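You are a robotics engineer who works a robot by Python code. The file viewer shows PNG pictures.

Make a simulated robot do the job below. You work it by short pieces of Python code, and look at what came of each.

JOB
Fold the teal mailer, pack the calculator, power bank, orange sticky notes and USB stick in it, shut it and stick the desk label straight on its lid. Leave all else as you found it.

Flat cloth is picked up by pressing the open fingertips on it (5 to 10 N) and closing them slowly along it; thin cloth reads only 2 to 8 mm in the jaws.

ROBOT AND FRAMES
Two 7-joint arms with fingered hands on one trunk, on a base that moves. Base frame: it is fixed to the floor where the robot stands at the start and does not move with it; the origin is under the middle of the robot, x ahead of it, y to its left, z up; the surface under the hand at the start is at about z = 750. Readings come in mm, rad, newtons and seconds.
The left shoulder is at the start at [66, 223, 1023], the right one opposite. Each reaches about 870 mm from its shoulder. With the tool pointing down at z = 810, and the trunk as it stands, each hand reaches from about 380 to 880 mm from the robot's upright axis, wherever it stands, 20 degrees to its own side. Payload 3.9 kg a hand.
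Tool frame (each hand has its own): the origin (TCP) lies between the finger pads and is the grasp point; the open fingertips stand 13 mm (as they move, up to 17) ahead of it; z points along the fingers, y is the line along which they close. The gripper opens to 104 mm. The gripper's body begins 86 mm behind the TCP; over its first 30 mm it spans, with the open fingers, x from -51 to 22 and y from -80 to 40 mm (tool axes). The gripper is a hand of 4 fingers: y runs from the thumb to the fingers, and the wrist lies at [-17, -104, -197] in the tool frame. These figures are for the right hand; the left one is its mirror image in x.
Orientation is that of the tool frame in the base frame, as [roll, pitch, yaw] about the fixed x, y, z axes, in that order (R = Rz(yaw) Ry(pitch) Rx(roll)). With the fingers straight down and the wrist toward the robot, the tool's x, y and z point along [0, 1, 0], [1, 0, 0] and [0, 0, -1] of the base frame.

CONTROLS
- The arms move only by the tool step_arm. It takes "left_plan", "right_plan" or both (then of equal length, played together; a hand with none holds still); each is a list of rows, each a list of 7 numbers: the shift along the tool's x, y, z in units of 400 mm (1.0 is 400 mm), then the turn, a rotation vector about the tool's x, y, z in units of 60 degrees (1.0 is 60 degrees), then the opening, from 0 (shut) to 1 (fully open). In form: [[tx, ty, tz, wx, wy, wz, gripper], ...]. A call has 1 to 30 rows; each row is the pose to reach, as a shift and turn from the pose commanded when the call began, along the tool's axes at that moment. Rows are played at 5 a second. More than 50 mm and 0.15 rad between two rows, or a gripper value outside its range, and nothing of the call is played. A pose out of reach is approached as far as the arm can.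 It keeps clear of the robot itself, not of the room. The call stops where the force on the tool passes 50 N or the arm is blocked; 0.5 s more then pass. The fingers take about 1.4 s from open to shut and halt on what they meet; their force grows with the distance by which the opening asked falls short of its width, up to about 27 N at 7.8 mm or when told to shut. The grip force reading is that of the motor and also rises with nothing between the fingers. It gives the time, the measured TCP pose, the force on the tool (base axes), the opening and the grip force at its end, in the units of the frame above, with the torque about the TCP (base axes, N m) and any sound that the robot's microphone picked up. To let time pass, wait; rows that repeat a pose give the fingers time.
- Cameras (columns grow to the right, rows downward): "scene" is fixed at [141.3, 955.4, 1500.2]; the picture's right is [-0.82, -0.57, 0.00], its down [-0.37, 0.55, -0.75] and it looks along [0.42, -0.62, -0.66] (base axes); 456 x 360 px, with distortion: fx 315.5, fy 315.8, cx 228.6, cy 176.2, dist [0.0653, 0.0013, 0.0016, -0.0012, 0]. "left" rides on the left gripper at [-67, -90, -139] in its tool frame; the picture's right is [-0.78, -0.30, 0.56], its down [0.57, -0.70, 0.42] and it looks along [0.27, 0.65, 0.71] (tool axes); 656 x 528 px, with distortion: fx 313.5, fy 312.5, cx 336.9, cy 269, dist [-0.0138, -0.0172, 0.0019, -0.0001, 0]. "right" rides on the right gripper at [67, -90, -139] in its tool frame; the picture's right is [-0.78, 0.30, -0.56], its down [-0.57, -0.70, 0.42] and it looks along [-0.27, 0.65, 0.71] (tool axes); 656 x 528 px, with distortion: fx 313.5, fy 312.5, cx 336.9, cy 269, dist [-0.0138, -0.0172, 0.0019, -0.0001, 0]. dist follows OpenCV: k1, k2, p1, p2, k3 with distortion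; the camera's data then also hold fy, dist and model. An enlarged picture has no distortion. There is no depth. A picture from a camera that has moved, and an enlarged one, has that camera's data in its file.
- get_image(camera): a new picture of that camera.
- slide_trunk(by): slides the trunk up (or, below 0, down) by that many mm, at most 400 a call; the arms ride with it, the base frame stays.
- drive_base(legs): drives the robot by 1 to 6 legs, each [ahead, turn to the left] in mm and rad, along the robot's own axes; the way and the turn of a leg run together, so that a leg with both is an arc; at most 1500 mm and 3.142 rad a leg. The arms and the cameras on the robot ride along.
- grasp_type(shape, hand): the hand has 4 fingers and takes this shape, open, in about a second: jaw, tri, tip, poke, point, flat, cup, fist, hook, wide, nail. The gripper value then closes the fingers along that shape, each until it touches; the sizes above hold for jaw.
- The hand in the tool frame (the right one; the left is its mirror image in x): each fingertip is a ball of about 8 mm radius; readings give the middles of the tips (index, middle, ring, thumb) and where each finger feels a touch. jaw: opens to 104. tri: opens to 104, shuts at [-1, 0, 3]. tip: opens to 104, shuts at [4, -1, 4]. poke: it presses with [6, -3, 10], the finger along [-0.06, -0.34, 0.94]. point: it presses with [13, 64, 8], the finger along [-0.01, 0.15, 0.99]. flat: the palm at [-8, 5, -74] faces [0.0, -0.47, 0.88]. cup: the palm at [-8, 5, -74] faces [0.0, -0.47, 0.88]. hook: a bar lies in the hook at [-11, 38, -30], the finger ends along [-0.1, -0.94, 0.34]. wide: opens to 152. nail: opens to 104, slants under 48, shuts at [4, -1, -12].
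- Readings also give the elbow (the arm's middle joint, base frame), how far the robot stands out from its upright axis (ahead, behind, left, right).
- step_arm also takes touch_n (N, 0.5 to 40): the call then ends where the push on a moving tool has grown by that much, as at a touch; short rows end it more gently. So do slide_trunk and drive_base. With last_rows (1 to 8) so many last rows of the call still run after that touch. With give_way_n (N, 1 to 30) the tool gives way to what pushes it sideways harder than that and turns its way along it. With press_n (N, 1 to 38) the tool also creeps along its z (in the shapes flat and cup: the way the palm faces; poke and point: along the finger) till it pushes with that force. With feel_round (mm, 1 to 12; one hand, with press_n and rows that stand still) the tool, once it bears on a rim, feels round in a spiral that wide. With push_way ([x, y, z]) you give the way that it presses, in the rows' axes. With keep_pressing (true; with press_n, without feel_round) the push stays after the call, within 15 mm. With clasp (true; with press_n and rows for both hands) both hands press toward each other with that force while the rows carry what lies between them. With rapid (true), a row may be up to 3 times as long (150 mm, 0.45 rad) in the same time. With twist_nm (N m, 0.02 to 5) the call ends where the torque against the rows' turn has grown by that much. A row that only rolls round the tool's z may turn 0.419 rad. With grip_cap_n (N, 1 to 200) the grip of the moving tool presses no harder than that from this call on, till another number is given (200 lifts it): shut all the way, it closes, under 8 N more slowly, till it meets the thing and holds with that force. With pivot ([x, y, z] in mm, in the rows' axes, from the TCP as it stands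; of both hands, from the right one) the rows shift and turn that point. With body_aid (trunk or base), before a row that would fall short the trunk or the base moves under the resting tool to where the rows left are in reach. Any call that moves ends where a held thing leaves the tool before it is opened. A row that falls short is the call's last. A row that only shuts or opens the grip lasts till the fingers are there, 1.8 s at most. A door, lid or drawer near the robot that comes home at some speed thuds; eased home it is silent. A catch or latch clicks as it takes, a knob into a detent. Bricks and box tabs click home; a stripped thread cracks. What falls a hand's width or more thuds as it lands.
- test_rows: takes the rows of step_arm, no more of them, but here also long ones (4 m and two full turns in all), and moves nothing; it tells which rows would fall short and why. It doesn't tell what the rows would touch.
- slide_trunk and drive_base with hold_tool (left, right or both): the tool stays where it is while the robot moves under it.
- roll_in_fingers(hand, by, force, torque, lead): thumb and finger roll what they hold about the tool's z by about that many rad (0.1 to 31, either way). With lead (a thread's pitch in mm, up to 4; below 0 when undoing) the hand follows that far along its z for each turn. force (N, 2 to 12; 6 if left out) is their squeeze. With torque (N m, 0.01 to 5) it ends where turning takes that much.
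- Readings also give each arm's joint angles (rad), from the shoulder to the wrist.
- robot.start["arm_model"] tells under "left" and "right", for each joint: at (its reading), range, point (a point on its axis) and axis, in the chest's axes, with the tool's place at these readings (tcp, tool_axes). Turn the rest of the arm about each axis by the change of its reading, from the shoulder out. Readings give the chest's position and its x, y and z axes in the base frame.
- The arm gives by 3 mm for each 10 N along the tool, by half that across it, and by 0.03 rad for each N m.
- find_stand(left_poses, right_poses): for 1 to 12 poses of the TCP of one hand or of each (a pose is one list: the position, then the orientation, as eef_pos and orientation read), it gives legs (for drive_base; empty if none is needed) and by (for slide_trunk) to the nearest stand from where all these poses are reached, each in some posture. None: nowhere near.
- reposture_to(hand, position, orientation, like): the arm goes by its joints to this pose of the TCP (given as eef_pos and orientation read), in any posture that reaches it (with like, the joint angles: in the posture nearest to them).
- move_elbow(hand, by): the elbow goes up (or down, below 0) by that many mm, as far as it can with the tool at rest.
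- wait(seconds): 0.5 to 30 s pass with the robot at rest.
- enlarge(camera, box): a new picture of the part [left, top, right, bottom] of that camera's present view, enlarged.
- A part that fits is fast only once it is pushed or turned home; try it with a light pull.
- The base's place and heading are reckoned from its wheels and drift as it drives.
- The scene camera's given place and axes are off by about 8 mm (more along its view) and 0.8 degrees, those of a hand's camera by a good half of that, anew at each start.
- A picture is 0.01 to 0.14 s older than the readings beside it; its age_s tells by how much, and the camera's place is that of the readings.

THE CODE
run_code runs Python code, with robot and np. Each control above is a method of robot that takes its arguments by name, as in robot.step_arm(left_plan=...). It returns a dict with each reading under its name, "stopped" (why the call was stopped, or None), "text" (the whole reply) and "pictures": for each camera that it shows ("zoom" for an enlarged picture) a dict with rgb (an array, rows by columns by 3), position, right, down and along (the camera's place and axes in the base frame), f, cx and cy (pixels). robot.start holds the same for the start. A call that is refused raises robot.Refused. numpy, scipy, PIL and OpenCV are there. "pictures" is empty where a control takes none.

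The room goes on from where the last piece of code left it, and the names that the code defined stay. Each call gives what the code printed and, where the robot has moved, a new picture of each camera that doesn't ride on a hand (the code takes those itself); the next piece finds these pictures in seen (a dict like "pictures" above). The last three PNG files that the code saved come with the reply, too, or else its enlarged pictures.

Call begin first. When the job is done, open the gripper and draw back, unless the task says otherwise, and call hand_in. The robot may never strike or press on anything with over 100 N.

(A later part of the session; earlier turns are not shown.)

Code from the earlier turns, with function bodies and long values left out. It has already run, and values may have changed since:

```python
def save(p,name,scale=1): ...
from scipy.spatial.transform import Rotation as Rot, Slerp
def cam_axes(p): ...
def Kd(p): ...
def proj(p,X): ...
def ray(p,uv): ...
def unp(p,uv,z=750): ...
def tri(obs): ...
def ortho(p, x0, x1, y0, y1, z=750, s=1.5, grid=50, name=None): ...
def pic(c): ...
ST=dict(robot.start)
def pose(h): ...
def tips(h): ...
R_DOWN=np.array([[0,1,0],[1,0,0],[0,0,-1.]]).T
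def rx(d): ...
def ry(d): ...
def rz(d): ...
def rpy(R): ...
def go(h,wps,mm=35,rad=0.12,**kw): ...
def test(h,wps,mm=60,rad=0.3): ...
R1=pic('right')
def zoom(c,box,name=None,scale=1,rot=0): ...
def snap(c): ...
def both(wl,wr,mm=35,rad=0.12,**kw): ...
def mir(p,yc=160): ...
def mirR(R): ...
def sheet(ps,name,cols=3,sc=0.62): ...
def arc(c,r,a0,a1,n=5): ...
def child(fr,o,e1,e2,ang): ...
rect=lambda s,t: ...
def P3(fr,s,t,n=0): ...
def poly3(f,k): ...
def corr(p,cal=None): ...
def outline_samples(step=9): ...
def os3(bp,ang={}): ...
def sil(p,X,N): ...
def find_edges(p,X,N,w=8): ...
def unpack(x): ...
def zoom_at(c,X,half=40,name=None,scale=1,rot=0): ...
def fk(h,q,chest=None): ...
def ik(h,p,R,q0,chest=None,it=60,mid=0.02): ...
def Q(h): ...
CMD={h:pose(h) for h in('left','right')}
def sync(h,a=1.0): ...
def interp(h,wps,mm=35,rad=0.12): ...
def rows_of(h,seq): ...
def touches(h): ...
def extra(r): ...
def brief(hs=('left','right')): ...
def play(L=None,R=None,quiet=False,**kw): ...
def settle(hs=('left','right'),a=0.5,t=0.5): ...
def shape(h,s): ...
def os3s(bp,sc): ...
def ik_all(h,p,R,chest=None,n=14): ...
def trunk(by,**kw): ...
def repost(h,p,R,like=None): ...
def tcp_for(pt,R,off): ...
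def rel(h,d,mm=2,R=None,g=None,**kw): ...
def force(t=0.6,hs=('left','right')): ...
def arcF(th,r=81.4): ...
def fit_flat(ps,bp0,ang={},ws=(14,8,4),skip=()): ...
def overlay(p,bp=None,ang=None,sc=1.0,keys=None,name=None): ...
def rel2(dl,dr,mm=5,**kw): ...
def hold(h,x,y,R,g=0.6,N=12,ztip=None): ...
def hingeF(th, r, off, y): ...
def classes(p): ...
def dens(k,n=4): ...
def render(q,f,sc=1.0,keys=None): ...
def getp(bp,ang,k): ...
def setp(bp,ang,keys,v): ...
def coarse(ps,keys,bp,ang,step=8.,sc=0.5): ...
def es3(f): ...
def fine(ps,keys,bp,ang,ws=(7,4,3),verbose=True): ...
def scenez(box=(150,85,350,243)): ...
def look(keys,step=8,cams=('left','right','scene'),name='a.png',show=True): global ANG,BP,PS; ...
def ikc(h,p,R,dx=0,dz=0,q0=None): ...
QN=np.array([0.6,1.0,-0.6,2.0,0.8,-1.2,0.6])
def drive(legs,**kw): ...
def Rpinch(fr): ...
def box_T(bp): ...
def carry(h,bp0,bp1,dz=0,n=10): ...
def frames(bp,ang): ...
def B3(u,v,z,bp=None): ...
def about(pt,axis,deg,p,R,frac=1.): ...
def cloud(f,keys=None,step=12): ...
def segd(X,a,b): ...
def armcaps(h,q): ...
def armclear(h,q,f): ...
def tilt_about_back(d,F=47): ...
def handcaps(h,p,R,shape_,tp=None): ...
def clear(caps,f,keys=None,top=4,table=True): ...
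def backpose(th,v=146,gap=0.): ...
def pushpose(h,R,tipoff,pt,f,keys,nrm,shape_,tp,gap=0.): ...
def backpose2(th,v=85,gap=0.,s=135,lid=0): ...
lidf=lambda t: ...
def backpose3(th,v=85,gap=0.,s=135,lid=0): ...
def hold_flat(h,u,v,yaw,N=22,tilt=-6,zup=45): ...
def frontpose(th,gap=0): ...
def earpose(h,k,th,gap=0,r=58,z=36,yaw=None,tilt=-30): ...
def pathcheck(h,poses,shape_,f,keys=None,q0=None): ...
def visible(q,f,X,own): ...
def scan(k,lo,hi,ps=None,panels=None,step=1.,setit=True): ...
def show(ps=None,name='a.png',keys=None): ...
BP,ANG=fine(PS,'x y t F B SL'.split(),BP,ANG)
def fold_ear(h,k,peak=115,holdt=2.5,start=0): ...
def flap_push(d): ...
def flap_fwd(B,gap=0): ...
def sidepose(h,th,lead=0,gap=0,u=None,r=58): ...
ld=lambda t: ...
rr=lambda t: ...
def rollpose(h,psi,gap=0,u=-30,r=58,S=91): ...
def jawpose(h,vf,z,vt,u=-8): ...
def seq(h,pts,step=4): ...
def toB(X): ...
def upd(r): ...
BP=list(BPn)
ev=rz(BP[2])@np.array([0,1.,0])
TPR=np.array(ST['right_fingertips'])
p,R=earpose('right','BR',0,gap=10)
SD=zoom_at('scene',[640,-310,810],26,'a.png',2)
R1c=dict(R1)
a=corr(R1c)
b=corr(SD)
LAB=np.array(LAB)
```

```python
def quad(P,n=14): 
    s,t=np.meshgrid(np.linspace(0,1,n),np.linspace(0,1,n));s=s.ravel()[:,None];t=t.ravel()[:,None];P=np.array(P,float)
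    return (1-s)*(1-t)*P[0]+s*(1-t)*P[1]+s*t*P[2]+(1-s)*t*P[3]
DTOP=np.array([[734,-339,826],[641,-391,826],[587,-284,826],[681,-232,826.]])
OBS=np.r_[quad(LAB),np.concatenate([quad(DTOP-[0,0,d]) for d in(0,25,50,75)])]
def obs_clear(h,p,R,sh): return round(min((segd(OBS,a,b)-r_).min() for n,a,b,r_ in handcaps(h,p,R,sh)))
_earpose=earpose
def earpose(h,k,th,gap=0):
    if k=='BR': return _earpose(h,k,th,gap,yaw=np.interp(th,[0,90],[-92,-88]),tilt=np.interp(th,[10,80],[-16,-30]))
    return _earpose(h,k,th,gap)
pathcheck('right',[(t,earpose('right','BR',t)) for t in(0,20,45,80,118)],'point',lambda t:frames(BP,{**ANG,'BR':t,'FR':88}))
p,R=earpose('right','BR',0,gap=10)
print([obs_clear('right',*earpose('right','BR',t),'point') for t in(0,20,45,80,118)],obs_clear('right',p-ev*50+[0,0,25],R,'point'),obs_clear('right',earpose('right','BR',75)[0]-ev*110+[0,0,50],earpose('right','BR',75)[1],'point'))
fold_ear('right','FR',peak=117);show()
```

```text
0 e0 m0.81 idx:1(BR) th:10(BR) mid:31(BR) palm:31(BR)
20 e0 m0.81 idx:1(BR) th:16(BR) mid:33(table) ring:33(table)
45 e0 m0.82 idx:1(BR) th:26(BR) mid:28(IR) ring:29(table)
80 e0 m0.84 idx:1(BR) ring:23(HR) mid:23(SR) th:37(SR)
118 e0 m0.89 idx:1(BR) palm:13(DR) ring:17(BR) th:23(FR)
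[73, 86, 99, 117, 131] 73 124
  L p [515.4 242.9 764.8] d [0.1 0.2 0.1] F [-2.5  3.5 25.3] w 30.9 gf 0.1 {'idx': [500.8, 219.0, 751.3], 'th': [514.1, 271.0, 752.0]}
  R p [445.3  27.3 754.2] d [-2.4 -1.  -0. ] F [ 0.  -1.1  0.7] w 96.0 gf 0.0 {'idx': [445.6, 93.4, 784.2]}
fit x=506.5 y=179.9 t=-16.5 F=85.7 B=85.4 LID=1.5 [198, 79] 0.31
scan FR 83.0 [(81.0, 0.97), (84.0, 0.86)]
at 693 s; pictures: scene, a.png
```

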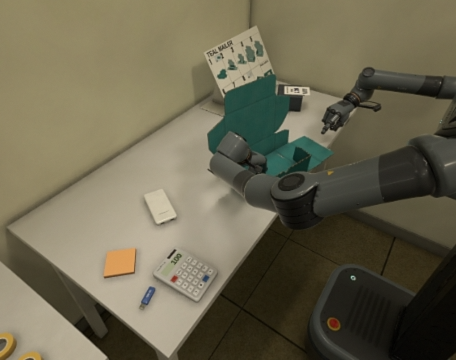

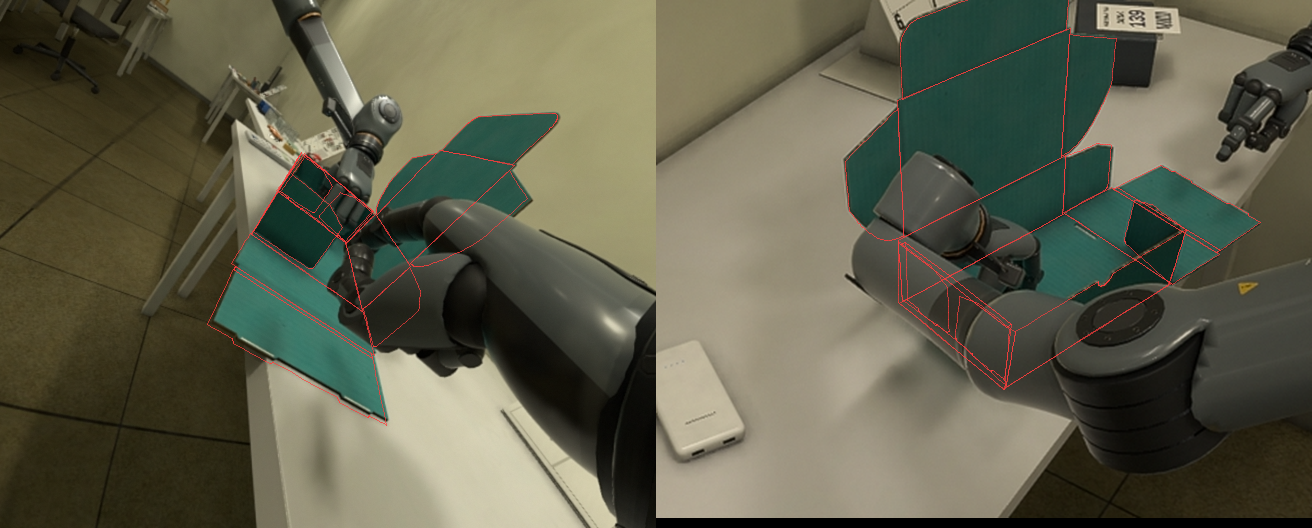

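```python
fold_ear('right','FR',peak=122,start=80)
fold_ear('right','BR',peak=122);scan('FR',70,110);show()
```

```text
L p [515.5 243.7 764.3] d [ 0.2  1.  -0.4] F [-1.1  4.7 24.6] w 30.8 gf 3.2 {'idx': [501.4, 226.1, 752.2], 'th': [513.6, 270.3, 752.8]}
  R p [443.4  36.1 758.6] d [-2.7  0.2  0.3] F [-0.3 -0.8 -0.2] w 96.0 gf 0.0 {'idx': [443.7, 101.1, 787.4]}
fit x=507.4 y=179.7 t=-16.7 F=84.0 B=85.6 LID=1.5 [186, 79] 0.34
scan FR 95.0 [(72.0, 0.98), (96.0, 0.92)]
  L p [515.3 243.9 765.1] d [0.  1.2 0.4] F [-0.2  3.5 23.9] w 32.0 gf 2.2 {'idx': [500.7, 223.9, 753.0], 'mid': [523.7, 223.1, 753.3], 'th': [513.6, 271.5, 753.3]}
  R p [500.6  19.3 757.8] d [-2.4  0.8 -0.6] F [-1.  -0.6  1.1] w 96.0 gf 0.0 {'idx': [512.0, 82.2, 787.2]}
fit x=508.3 y=178.2 t=-16.6 F=87.2 B=86.0 LID=0.7 [162, 72] 0.35
scan BR 91.0 [(99.0, 0.93), (92.0, 1.25)]
scan FR 98.0 [(98.0, 0.94), (93.0, 0.85)]
at 722 s; pictures: scene, a.png
```

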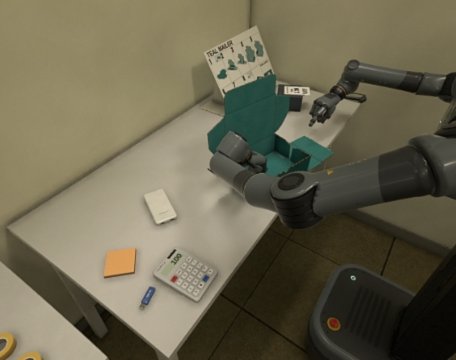

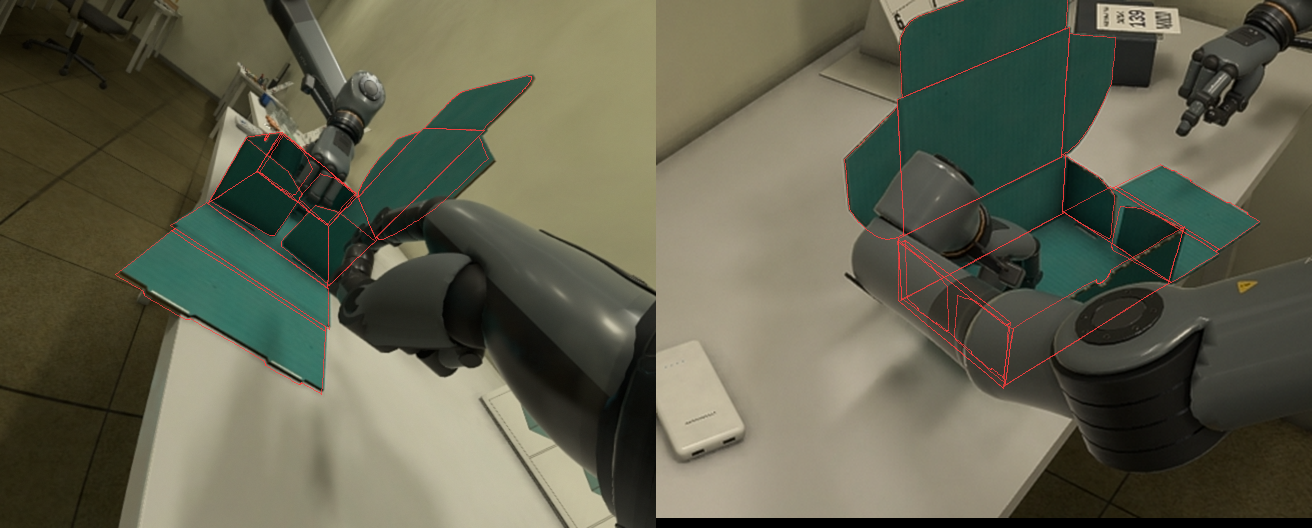

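```python
ANG.update(FR=93,BR=92)
go('right',[(B3(-40,-350,850),rz(BP[2]+78)@ry(-28)@R_DOWN)],mm=20,quiet=True)
shape('right','nail');go('right',[(None,None,0.45)],quiet=True);settle(['right']);TNR=np.array(ST['right_fingertips'])
look('x y t F B LID DR',step=0,show=False,cams=('right','scene'))
print(toB(poly3(frames(BP,ANG),'DR'))[:,0])
p,R=sidepose('right',0,0,4,r=67);print(p+R@TNR[3])
test('right',[(p-ev*55+[0,0,90],R),(p-ev*45,R),(p,R)]+[sidepose('right',t,16) for t in(20,45,70,90)])
go('right',[(p-ev*55+[0,0,90],R)],mm=25,quiet=True);go('right',[(p-ev*45,R)],mm=12,quiet=True);settle(['right'])
r=go('right',[(p,R)],mm=5,touch_n=3)
if not r['bad']:
    go('right',[sidepose('right',t,ld(t)*.8,r=rr(t)) for t in list(range(0,20,2))+list(range(21,46,3))],quiet=True);force()
    ANG.update(SR=45,HR=8,IR=8)
look('x y t F B SR',step=3)
```

```text
fit x=505.8 y=180.4 t=-16.4 F=86.9 B=85.1 LID=1.6 DR=2.7 [215, 74] 0.3
[89.  88.5 88.2 88.2 88.5 88.9 89.6 92.8 97.6]
[361.6 -72.  737.3]
every row is in reach
right fingertips at the last pose, as now bent (base frame): [[441.0, 133.0, 927.0], [447.0, 84.0, 942.0], [463.0, 71.0, 947.0], [432.0, 78.0, 899.0]]
t 732.1  
  R p [378.9 -41.7 741. ] d [ 0.   0.3 -0.3] F [-1.5  0.9 -0.9] w 46.3 gf 0.2 
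  L p [515.4 244.1 765. ] d [0.1 1.4 0.3] F [-1.3  2.  24.9] w 32.0 gf 2.1 {'idx': [500.5, 223.8, 753.0], 'th': [513.3, 270.9, 753.1]}
  R p [405.9   7.4 866.2] d [-0.2 -2.  -0.7] F [-0.5 -0.2 -0.3] w 47.4 gf 0.0 {'th': [394.6, -19.3, 867.3]}
fit x=506.7 y=176.4 t=-16.8 F=87.1 B=85.4 SR=45.8 [26, 144, 84] 0.53
at 737 s; pictures: scene, a.png
```

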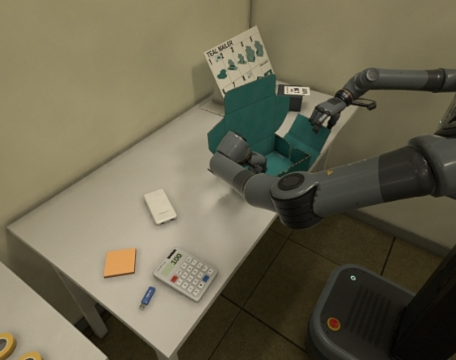

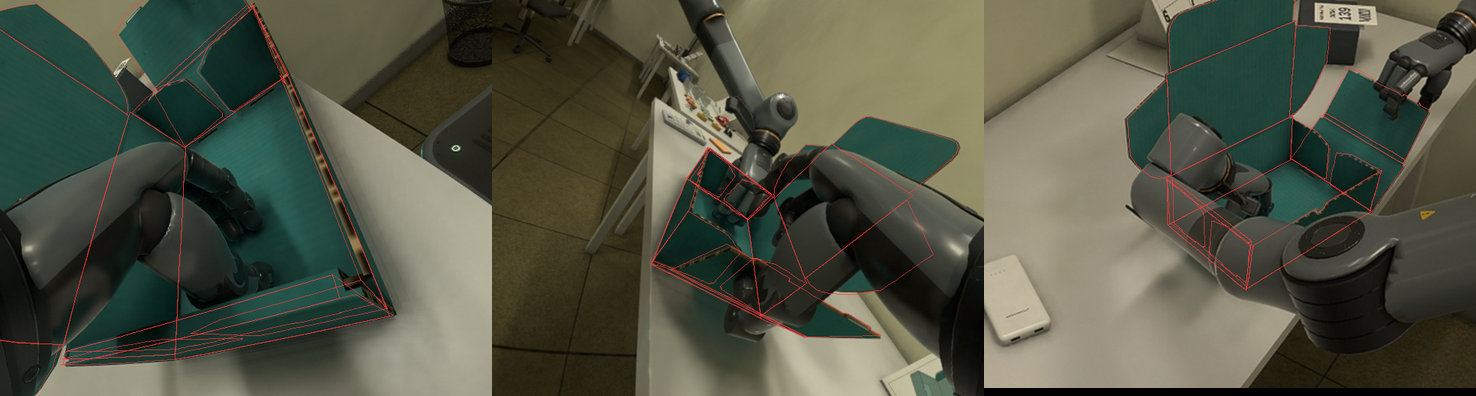

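```python
go('right',[sidepose('right',t,16,r=61) for t in range(48,91,3)],quiet=True);force()
def hh(c1,c2):
    best=(1e9,)
    for n,a,b,r1 in c1:
        X=np.linspace(a,b,8)
        for m,c,d,r2 in c2:
            e=segd(X,c,d).min()-r1-r2
            if e<best[0]:best=(round(e),n,m)
    return best
CL=handcaps('left',*pose('left'),'jaw')
print([(t,hh(handcaps('right',*rollpose('right',t),'nail'),CL)) for t in(16,40,65,80,90,100,110)])
ANG.update(SR=90,HR=8,IR=8);look('x y t F B',step=0)
```

```text
L p [515.4 244.1 765. ] d [0.1 1.4 0.3] F [-0.9  2.9 24.3] w 32.0 gf 2.9 {'idx': [500.8, 224.1, 753.6], 'th': [513.2, 270.3, 753.1]}
  R p [445.7 106.9 905.6] d [-0.7 -0.9  1.2] F [-1.1  0.5  0.6] w 46.7 gf 0.1 {'th': [442.1, 81.4, 898.3]}
[(16, (110, 'idx', 'palm')), (40, (83, 'idx', 'palm')), (65, (50, 'idx', 'palm')), (80, (31, 'idx', 'palm')), (90, (21, 'idx', 'palm')), (100, (12, 'idx', 'palm')), (110, (3, 'idx', 'palm'))]
fit x=507.1 y=176.3 t=-16.9 F=86.6 B=86.2 [25, 90, 64] 0.36
at 741 s; pictures: scene, a.png
```

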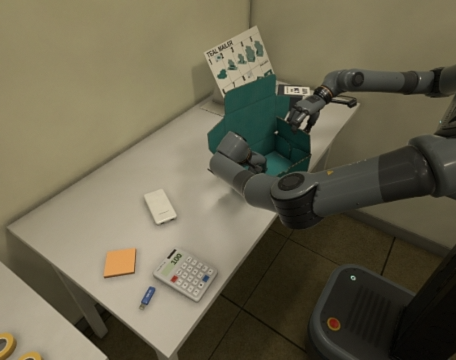

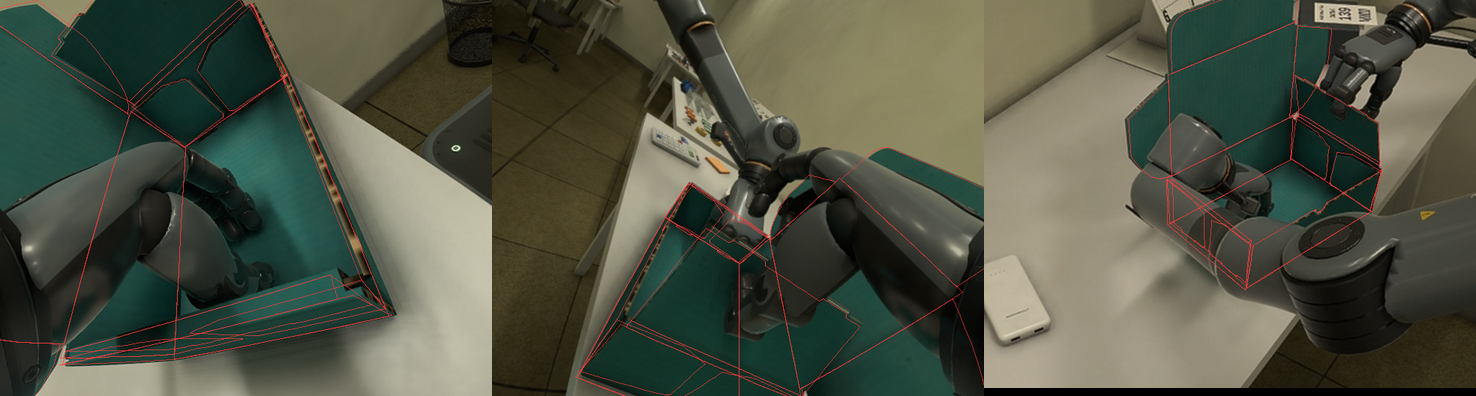

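```python
go('right',[rollpose('right',t) for t in range(20,96,5)],mm=8,quiet=True);force(2)
go('right',[rollpose('right',t) for t in range(88,25,-7)],mm=8,quiet=True)
go('right',[(CMD['right'][0]-ev*55+[0,0,25],),(B3(-20,-270,950),rz(BP[2]+80)@ry(-10)@R_DOWN)],mm=10,quiet=True)
shape('right','jaw');settle(['right']);TJR=np.array(ST['right_fingertips'])
ANG.update(SR=68,HR=35,IR=22)
look('',show=False)
for i in range(2):
    scan('IR',-10,60);scan('SR',55,85,panels=['SR','IR'])
show();print(toB(P3(frames(BP,ANG)['IR'],np.array([0,55,78.]),np.zeros(3))))
```

```text
L p [515.4 244.1 765. ] d [0.1 1.4 0.3] F [ 0.1  1.7 24.9] w 32.0 gf 2.5 {'idx': [500.4, 224.2, 752.3], 'th': [513.7, 271.0, 753.0]}
  R p [470.6 159.2 833.6] d [-1.6  1.6  1.5] F [-0.8  0.7  2. ] w 46.9 gf 0.0 {'th': [455.6, 127.2, 833.7]}
scan IR 26.0 [(26.0, 0.66), (23.0, 0.71), (27.0, 1.43)]
scan SR 69.0 [(67.0, 0.83), (70.0, 2.38), (68.0, 2.72)]
scan IR 25.0 [(26.0, 0.55), (20.0, 0.85), (25.0, 1.46)]
scan SR 69.0 [(67.0, 0.71), (70.0, 2.38), (69.0, 2.71)]
[[  -0.  -154.7   84.2]
 [  -0.  -120.1  126.9]
 [  -0.  -105.6  144.8]]
at 757 s; pictures: scene, a.png
```

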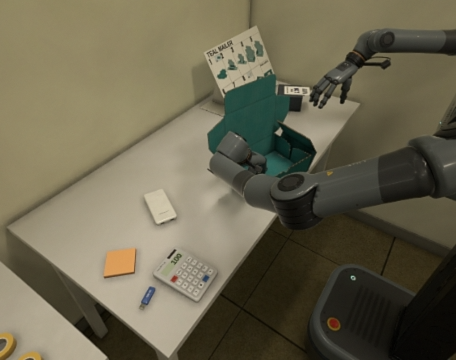

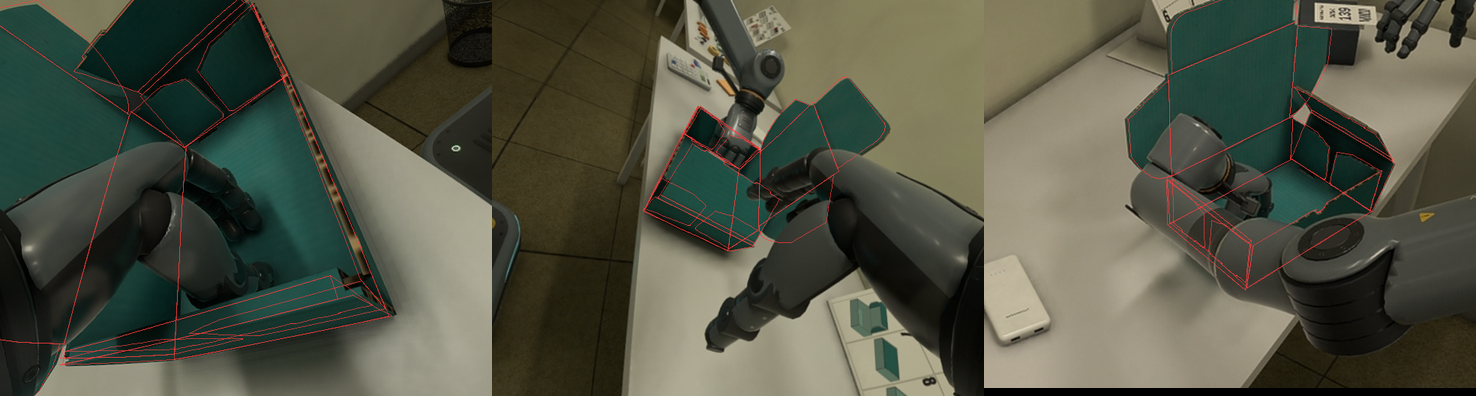

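```python
go('right',[jawpose('right',135,175,255)],mm=20,quiet=True);settle(['right'])
look('x y t F B',step=0,show=False)
W=[jawpose('right',*a) for a in((130,143,250),(100,126,220),(76,104,196),(63,85,183),(60,64,180))]
r=go('right',W,mm=5,touch_n=12,grip_cap_n=200);force(hs=['right'])
if not r['bad']:
    r=play(R=seq('right',[(60,64,180),(65,56,140)],5),touch_n=12);print(toB(tips('right')))
ANG.update(SR=90,HR=75,IR=50);look('')
```

```text
fit x=504.1 y=176.8 t=-16.5 F=89.5 B=84.4 [58, 91, 80] 0.57
t 765.9  
  R p [462.1  63.3 817.9] d [-0.2 -0.7  0.4] F [ 0.6 -0.4  1.1] w 103.8 gf 0.1 {'mid': [488.5, 114.7, 807.8]}
  R p [462.1  63.8 817.7] d [-0.2 -0.2  0.2] F [0.  1.  1.1] w 101.8 gf 0.1 {'idx': [465.9, 119.8, 808.8]}
t 768.6  
  R p [467.4  79.3 809.5] d [ 0.1 -1.5  0. ] F [-0.1  0.5  1.7] w 70.7 gf 5.1 {'mid': [489.6, 113.3, 797.9]}
[[ -19.3  -61.5   56.2]
 [   3.3  -64.7   56.7]
 [  25.7  -64.8   59.8]
 [  -8.  -144.9   55.8]]
at 769 s; pictures: scene, a.png
```

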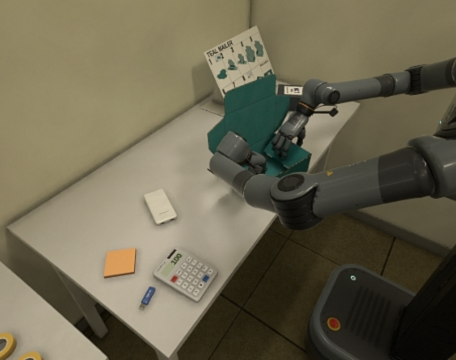

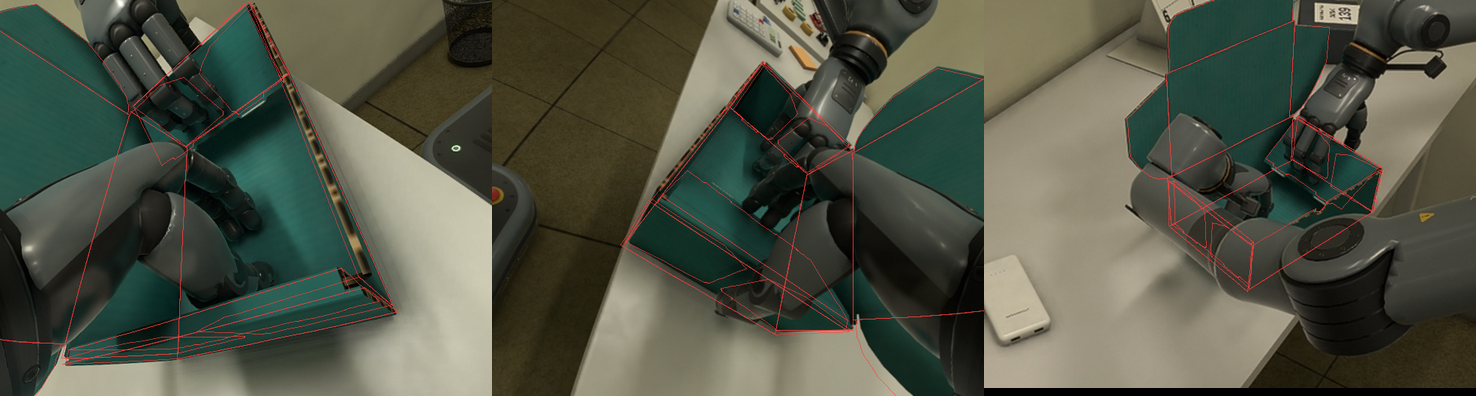

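```python
force(hs=['right']);print(toB(tips('right'))[:,1])
r=play(R=seq('right',[(65,56,140),(72,44,138.5),(83,31,138),(89,15,138)],2.5),touch_n=12);force(hs=['right']);print(toB(tips('right'))[:,1])
if not r['bad']:
    r=play(R=seq('right',[(89,15,138),(108,15,136.5)],1.5),touch_n=15);force(1,hs=['right']);print(toB(tips('right'))[:,1])
z1=zoom_at('left',B3(-45,-118,753),28);z2=zoom_at('left',B3(45,-118,753),28);sheet([z1,z2],'a.png',2,1)
```

```text
R p [467.5  79.4 809.6] d [ 0.2 -1.4  0.1] F [0.  0.9 1.9] w 70.6 gf 5.3 {'mid': [489.2, 114.2, 797.7]}
[ -61.4  -64.5  -64.6 -144.8]
t 775.4  
  R p [465.1  70.5 769.5] d [0.9 0.2 1. ] F [1.4 2.3 2.9] w 34.6 gf 0.1 {'idx': [462.0, 91.7, 763.7], 'mid': [480.9, 85.5, 763.8], 'ring': [501.5, 78.3, 768.7]}
  R p [465.1  70.5 769.5] d [0.9 0.2 1. ] F [0.3 3.5 1.9] w 31.0 gf 0.0 {'idx': [461.7, 91.6, 762.5], 'mid': [481.5, 86.1, 763.8]}
[ -88.2  -87.9  -88.1 -137.5]
  SOUND: heard: click, click
t 779.6  heard: click, click
  R p [461.7  61.9 768.7] d [0.  0.  0.2] F [ 0.9  0.7 -0.5] w 13.8 gf 6.6 {'idx': [455.1, 70.7, 765.8], 'mid': [474.3, 65.5, 766.0], 'th': [461.7, 59.3, 767.7]}
  R p [461.6  61.8 769.1] d [-0.1 -0.1  0.6] F [1.1 1.2 1.4] w 13.0 gf 0.1 {'idx': [456.1, 71.0, 764.8], 'mid': [474.7, 65.5, 764.7]}
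[-108.3 -108.3 -106.5 -135.3]
at 781 s; pictures: scene, a.png
```

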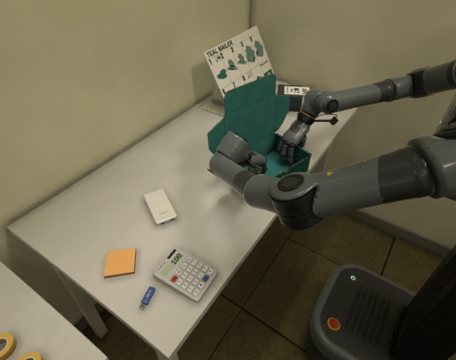

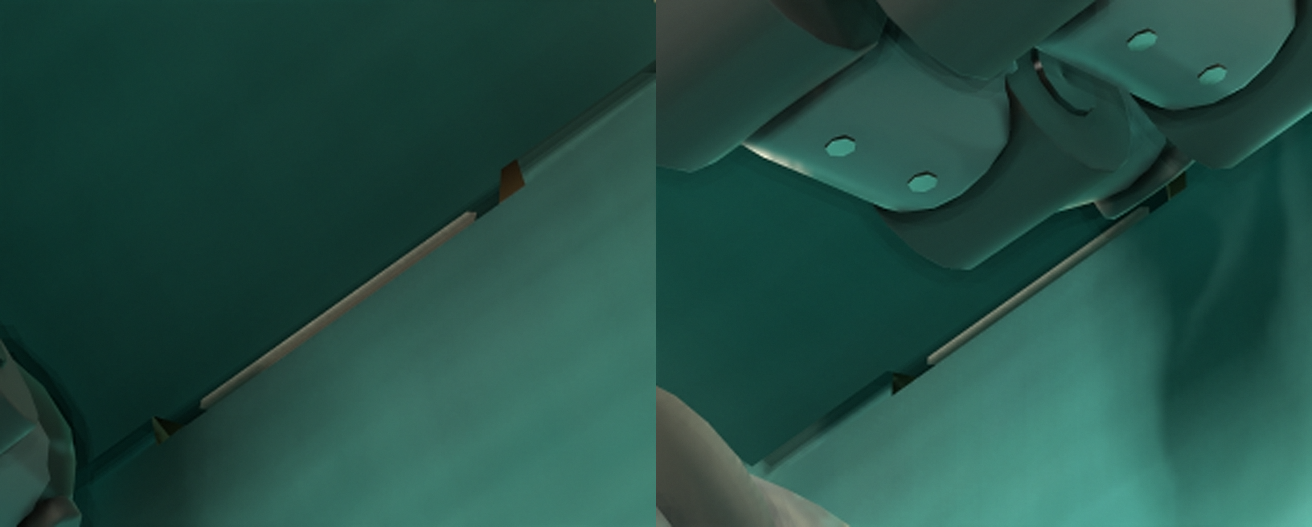

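```python
r=play(R=seq('right',[(108,15,136.5),(113,15,135.5)],1),quiet=True);force(hs=['right'])
r=play(R=seq('right',[(113,15,135.5),(95,15,150)],3),quiet=True)
go('right',[jawpose('right',95,125,150),jawpose('right',120,170,200)],mm=15,quiet=True)
rel('left',[0,0,120],mm=15,quiet=True);settle(a=1)
go('left',[(B3(-30,200,930),rz(BP[2]-65)@R_DOWN,0.8)],mm=20,quiet=True);settle()
ANG.update(SR=90,HR=90,IR=90,FR=90,BR=90)
look('x y t F B LID',step=2,show=False)
z1=zoom_at('right',B3(0,118,770),50);z2=zoom_at('left',B3(0,-118,770),50);sheet([z1,z2],'b.png',2,1);show()
```

```text
R p [461.2  61.8 769. ] d [0.1 1.8 0.5] F [1.2 4.7 0.1] w 9.1 gf 8.0 {'idx': [456.0, 70.3, 765.1], 'mid': [474.1, 66.3, 765.2], 'ring': [492.3, 60.6, 769.2], 'th': [461.2, 59.7, 766.8]}
t 790.1 STOP: stopped in row 4 (left hand): the held thing left the tool; the commanded pose is now the measured one 
  L p [515.2 242.5 778.1] d [0. 0. 0.] F [-0.6 -0.4  0.3] w 28.3 gf 0.1 
fit x=511.5 y=217.9 t=-23.3 F=88.9 B=84.7 LID=2.1 [142, 110, 74] 0.42
at 794 s; pictures: scene, b.png, a.png
```

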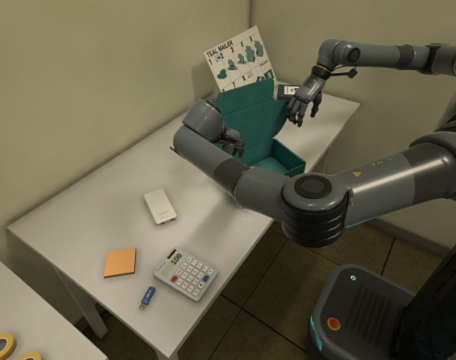

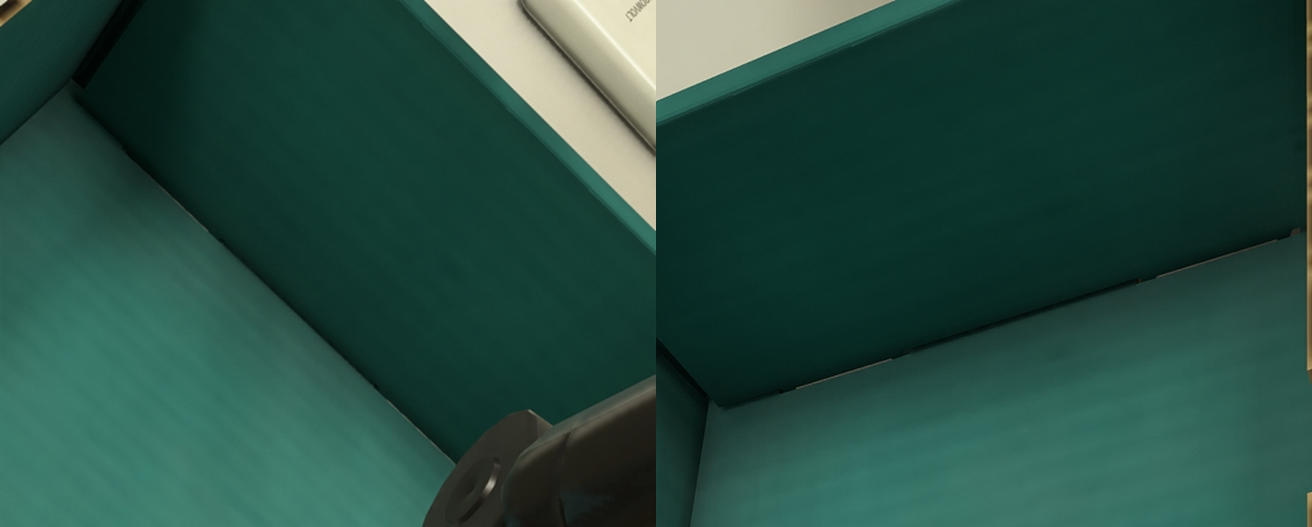

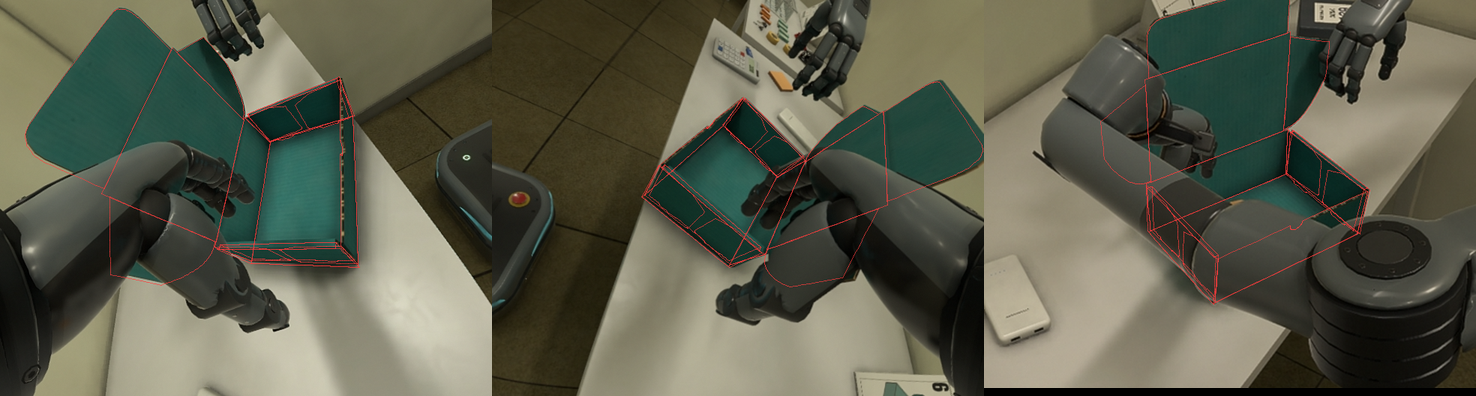

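```python
class Halt(Exception):pass
_play2=play
def play(L=None,R=None,quiet=False,ok=False,resume=True,**kw):
    for attempt in range(3):
        r=_play2(L=L,R=R,quiet=quiet,**kw)
        if not r['bad']:return r
        st=r['stopped'] or ''
        if 'held thing left' in st and resume and not HOLDING:
            def rest(h,s):
                if not s:return s
                i=int(np.argmin([np.linalg.norm(a[0]-CMD[h][0]) for a in s]));return s[min(i+1,len(s)-1):]
            L=rest('left',L);R=rest('right',R);continue
        if ok or ('touch_n' in kw and 'as much as was asked' in st and ok is not None and EXPECT):return r
        raise Halt(st or extra(r))
    return r
HOLDING=False;EXPECT=False
def touch(h,d,n=3,mm=2,**kw): return go(h,[(CMD[h][0]+np.array(d,float),)],mm=mm,touch_n=n,ok=True,quiet=True,**kw)
def hold(h,x,y,R,g=0.6,N=12,z0=775,zsafe=880):
    go(h,[([x,y,max(CMD[h][0][2],zsafe)],R,g),([x,y,z0],R,g)],mm=25,quiet=True);settle([h])
    touch(h,[0,0,-18]);go(h,[(None,)]*6,press_n=N,keep_pressing=True,quiet=True);force(hs=[h])
go('right',[([430,-110,940],rz(45)@R_DOWN)],mm=25,quiet=True)
go('left',[jawpose('left',98,150,148)],mm=20,quiet=True);settle()
look('x y t F B LID',step=2,show=False)
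go('left',[jawpose('left',98,130,148),jawpose('left',98,30,148)],mm=15,quiet=True)
go('left',[(None,None,0)],grip_cap_n=25);force(hs=['left'])
BPn=[520,165,1.5]
go('left',carry('left',BP,BPn,1.0,14),quiet=True);rel('left',[0,0,-1.],quiet=True);BP=list(BPn)
go('left',[(None,None,0.3)],grip_cap_n=200,quiet=True);rel('left',[0,0,100],mm=15,quiet=True)
go('left',[([470,520,960],rz(10)@R_DOWN,1)],mm=25,quiet=True);settle()
look('x y t F B LID',step=3)
```

```text
fit x=512.7 y=217.3 t=-22.3 F=87.2 B=84.3 LID=1.9 [80, 196, 76] 0.64
t 802.4  
  L p [553.1 336.8 783.2] d [ 1.1  2.7 -0.3] F [-0.2 -0.8 -0.4] w 6.2 gf 22.0 {'idx': [545.8, 336.9, 778.0], 'th': [555.9, 342.7, 780.3]}
  L p [553.1 336.9 782.9] d [ 1.1  2.8 -0.6] F [-0.4  0.3 -0.9] w 4.8 gf 25.1 {'idx': [544.5, 334.9, 778.3], 'mid': [561.0, 327.8, 779.9], 'ring': [579.3, 321.7, 783.1], 'th': [555.2, 341.9, 781.0]}
t 814.4  left hand out of reach, approached as far as the arm can: row 11 (row 11: joint 3, 7 at its end (1 is at the shoulder); short by 15.0 mm and 0.122 rad)
  L p [485.3 444.5 935.4] d [0. 0. 0.] F [ 0.2 -0.3  0.2] w 85.5 gf 0.1 
Traceback (most recent call last):
  File "code106", line 30, in <module>
    go('left',[([470,520,960],rz(10)@R_DOWN,1)],mm=25,quiet=True);settle()
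    ~~^^^^^^^^^^^^^^^^^^^^^^^^^^^^^^^^^^^^^^^^^^^^^^^^^^^^^^^^^^^
  File "code5", line 62, in go
    return play(**{('L' if h=='left' else 'R'):s},**kw)
  File "code106", line 15, in play
    raise Halt(st or extra(r))
Halt: left hand out of reach, approached as far as the arm can: row 11 (row 11: joint 3, 7 at its end (1 is at the shoulder); short by 15.0 mm and 0.122 rad)
at 814 s; pictures: scene, 894_zoom.png
```

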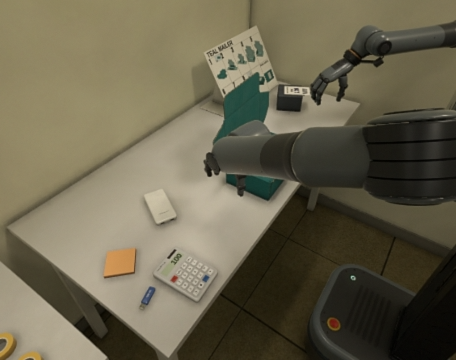

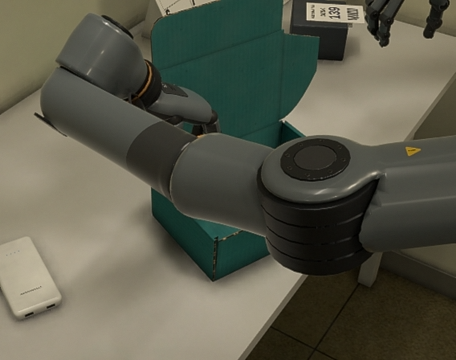

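```python
print(np.round(Q('left'),2).tolist(),ST['left_elbow'],np.degrees(ST['left_orientation']))
def jpath(h,q0,q1,n=8):
    for t in np.linspace(0,1,n):
        P,R,pts,ax=fk(h,q0+(q1-q0)*t);print(np.round(P),np.round(pts[3]),end=' | ')
    print()
pa=np.array([470,600,960.]);Ra=rz(-25)@R_DOWN
test('left',[(pa,Ra)])
q0,e,m,el=ik('left',pa,Ra,Q('left'),mid=0);print(np.round(q0,2).tolist(),e)
Rb_=rz(0)@R_DOWN
q1,e,m,el=ik('left',np.array([500,600,950.]),Rb_,QN);print(np.round(q1,2).tolist(),e,m,el);jpath('left',q0,q1)
```

```text
[2.16, 1.67, -2.57, 1.92, -1.21, 0.37, 3.02] [129.9, 635.0, 1301.3] [-180.     0.2   66.8]
every row is in reach
left fingertips at the last pose, as now bent (base frame): [[511.0, 569.0, 953.0], [521.0, 589.0, 954.0], [530.0, 610.0, 958.0], [424.0, 622.0, 955.0]]
[2.06, 1.98, -2.47, 1.68, -0.85, 0.66, 2.31] 1.3238085822831118e-12
[-0.15, 1.51, 0.06, 2.03, 1.18, -0.94, 0.52] 9.160034993391236e-13 0.4855790021876092 [  47.7  673.6 1146.3]
[470. 600. 960.] [  53.  660. 1254.] | [ 541.  566. 1019.] [  72.  658. 1262.] | [ 595.  536. 1062.] [  92.  657. 1258.] | [ 629.  524. 1082.] [ 107.  659. 1242.] | [ 639.  534. 1072.] [ 113.  662. 1218.] | [ 623.  557. 1037.] [ 105.  667. 1190.] | [575. 582. 989.] [  83.  671. 1164.] | [500. 600. 950.] [  48.  674. 1146.] |
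at 814 s; pictures: scene
```

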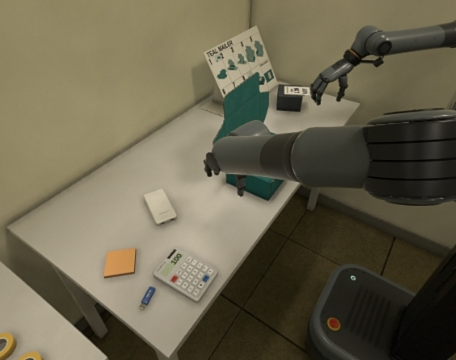

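```python
go('left',[(pa,Ra,1)],mm=25,quiet=True)
repost('left',[500,600,950.],Rb_,q1);settle(a=1)
IV=[snap('left')]
go('left',[([520,760,940],rz(10)@R_DOWN)],mm=25,quiet=True);settle();IV.append(snap('left'));print(ST['left_elbow'])
go('left',[([450,830,900],rz(0)@R_DOWN)],mm=25,quiet=True);settle();IV.append(snap('left'));print(ST['left_elbow'])
sheet(IV,'a.png',3,.75)
look('x y t F B LID',step=3,cams=('right','scene'),name='b.png')
```

```text
None 
  L p [499.5 600.6 949.3] d [-0.5  0.6 -0.7] F [-0.7 -0.2  0.8] w 99.1 gf 0.0 
[-0.16, 1.52, 0.05, 2.03, 1.18, -0.92, 0.53] [49.1, 675.2, 1152.4]
[69.1, 671.3, 1138.2]
[44.6, 669.9, 1128.0]
fit x=523.9 y=165.7 t=1.5 F=87.3 B=85.1 LID=1.4 [161, 196] 0.5
at 826 s; pictures: scene, a.png, b.png
```

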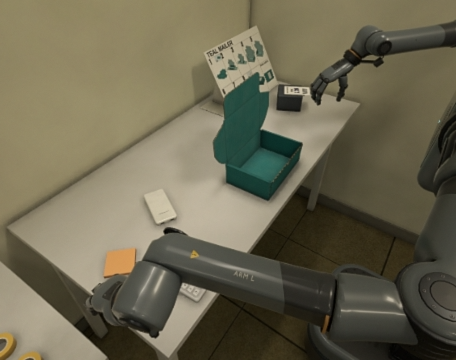

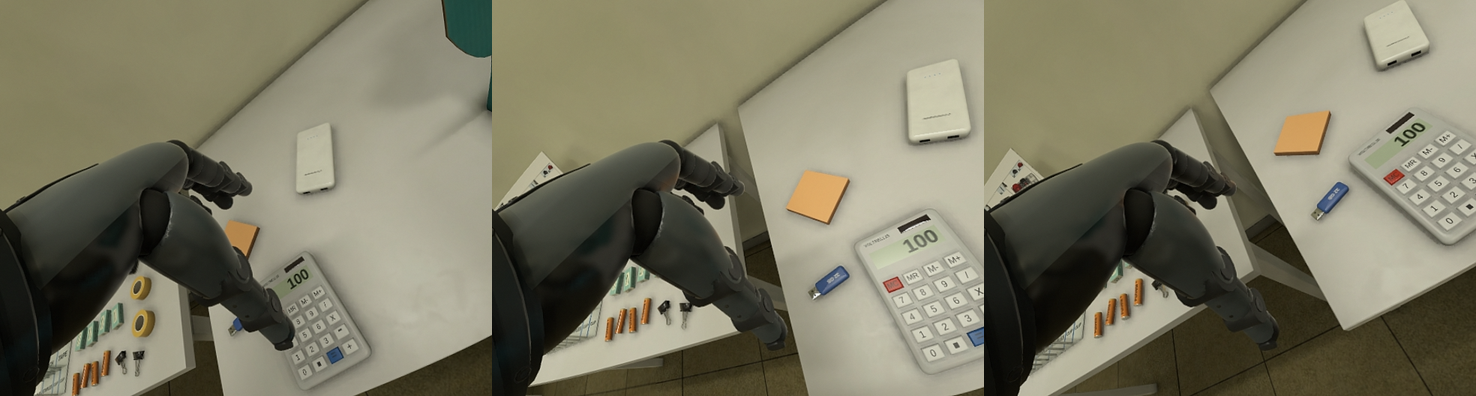

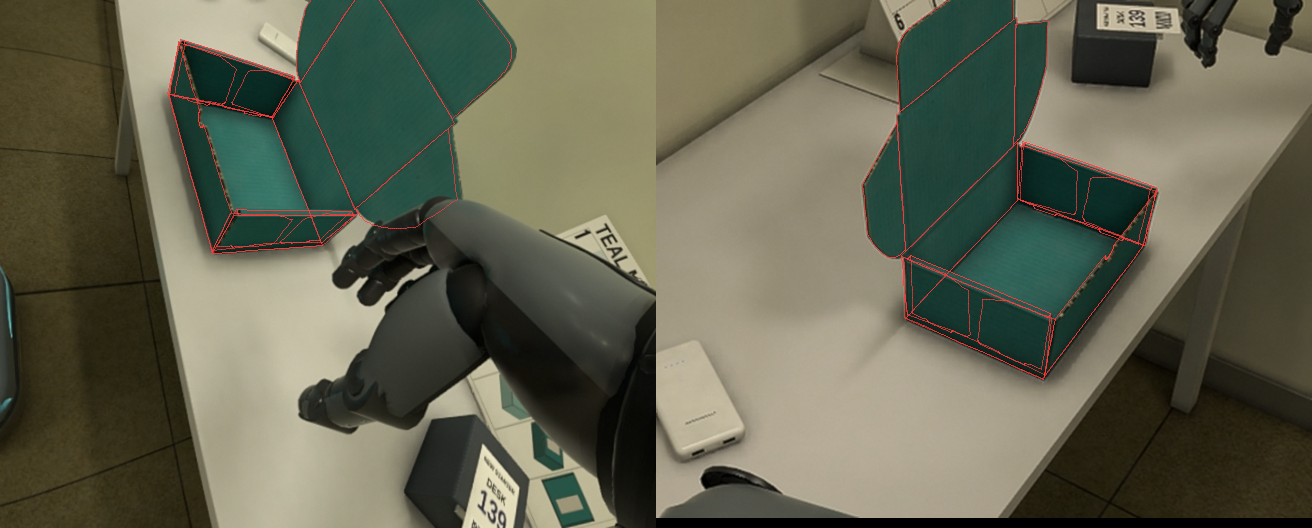

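```python
def ncc_h(pa,pb,box,zs):
    o=[]
    for z in zs:
        a=np.array(ortho(pa,*box,z=z,s=1.5,grid=0)).astype(float);b=np.array(ortho(pb,*box,z=z,s=1.5,grid=0)).astype(float)
        a-=a.mean((0,1));b-=b.mean((0,1));o.append((a*b).sum()/np.sqrt((a*a).sum()*(b*b).sum()))
    return float(zs[int(np.argmax(o))]),round(max(o),2)
C=[corr(v) for v in IV];zs=np.arange(748,780,.5)
print('calc top',ncc_h(C[0],C[1],(500,550,615,680),zs),ncc_h(C[1],C[2],(500,550,615,680),zs))
print('calc low',ncc_h(C[0],C[1],(435,480,610,660),zs))
print('pb',ncc_h(C[0],C[1],(655,700,510,555),zs),ncc_h(C[1],C[2],(655,700,510,555),zs))
print('notes',ncc_h(C[1],C[2],(600,720,660,780),zs))
print('usb',ncc_h(C[1],C[2],(505,550,710,780),zs))
ortho(C[1],400,800,440,800,z=762,s=2.6,grid=20,name='a.png');ortho(C[2],400,800,440,800,z=759,s=2.6,grid=20,name='b.png')
```

```text
calc top (768.5, np.float64(0.54)) (767.0, np.float64(0.65))
calc low (767.0, np.float64(0.15))
pb (772.0, np.float64(0.76)) (762.0, np.float64(0.87))
notes (755.5, np.float64(0.88))
usb (750.5, np.float64(0.86))
at 826 s; pictures: a.png, b.png
```

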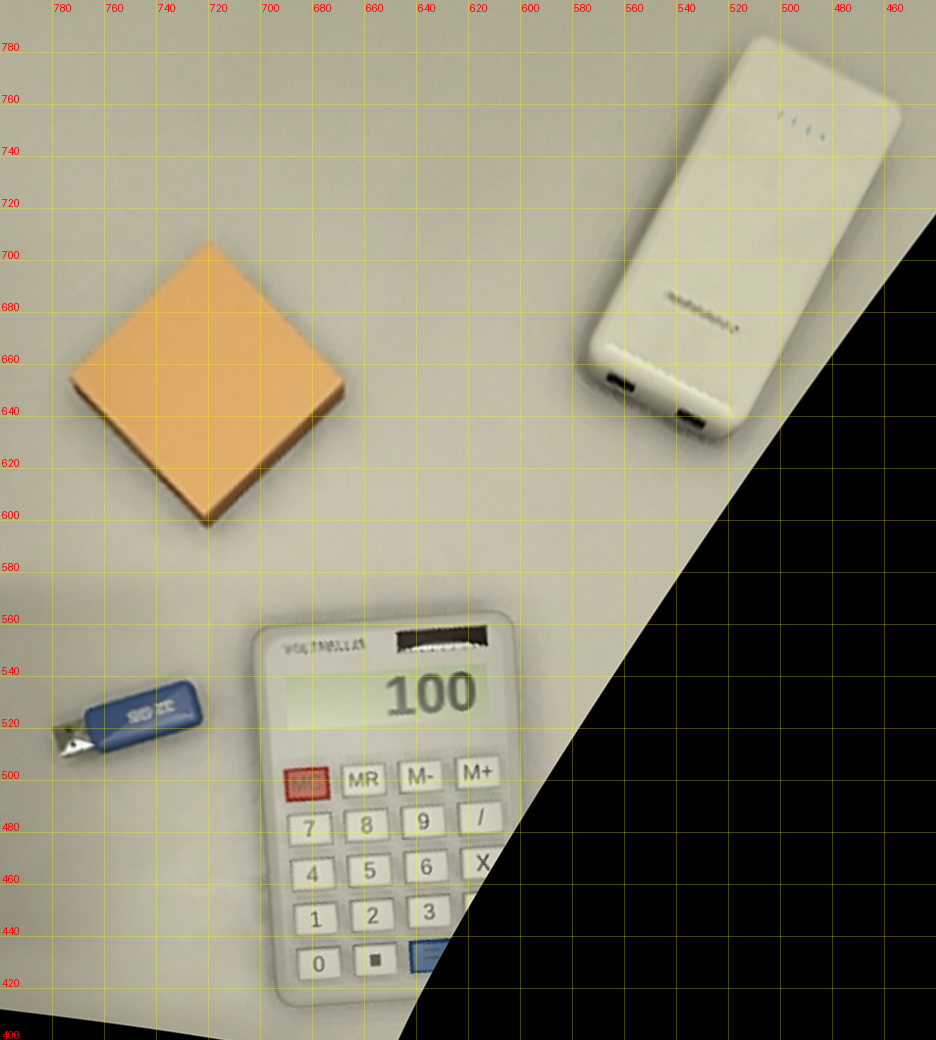

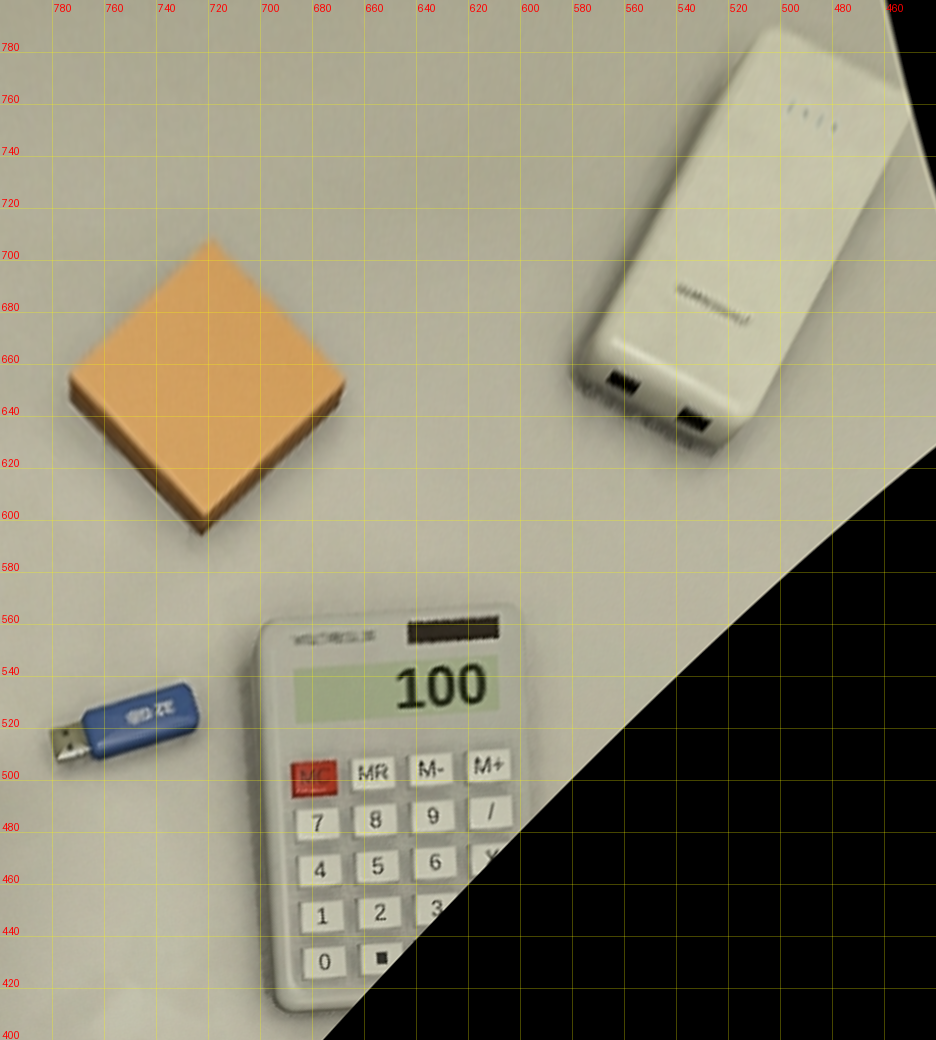

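```python
RC=rz(3.5-90)@R_DOWN
test('left',[([485,649,860],RC),([485,649,757],RC)])
go('left',[([470,720,900],rz(-40)@R_DOWN),([485,649,850],RC)],mm=25,quiet=True)
shape('left','wide')
for g in(0.66,0.78):
    go('left',[(None,None,g)],quiet=True);settle(['left']);print(g,ST['left_grip_width'],ST['left_fingertips'])
v=snap('left');print(np.round(Q('left'),2).tolist(),ST['left_elbow'])
a=ortho(corr(v),400,580,580,780,z=760,s=3,grid=20);b=ortho(corr(IV[0]),400,580,580,780,z=760,s=3,grid=20)
sheet([a,b],'a.png',2,1);z=zoom_at('left',[489,649,760],170,'b.png')
```

```text
every row is in reach
left fingertips at the last pose, as now bent (base frame): [[477.0, 590.0, 755.0], [500.0, 590.0, 754.0], [524.0, 591.0, 757.0], [482.0, 709.0, 757.0]]
0.66 100.4 [[-12.0, 56.7, 3.2], [10.9, 57.7, 3.2], [34.8, 57.4, -0.4], [0.5, -59.3, 2.9]]
0.78 116.0 [[-12.9, 64.2, -0.4], [11.0, 67.2, -0.4], [36.0, 67.3, -4.3], [0.3, -66.6, -3.0]]
[0.48, 1.1, -0.2, 1.12, 1.75, -1.69, -1.6] [163.3, 622.5, 1073.0]
at 833 s; pictures: scene, a.png, b.png
```

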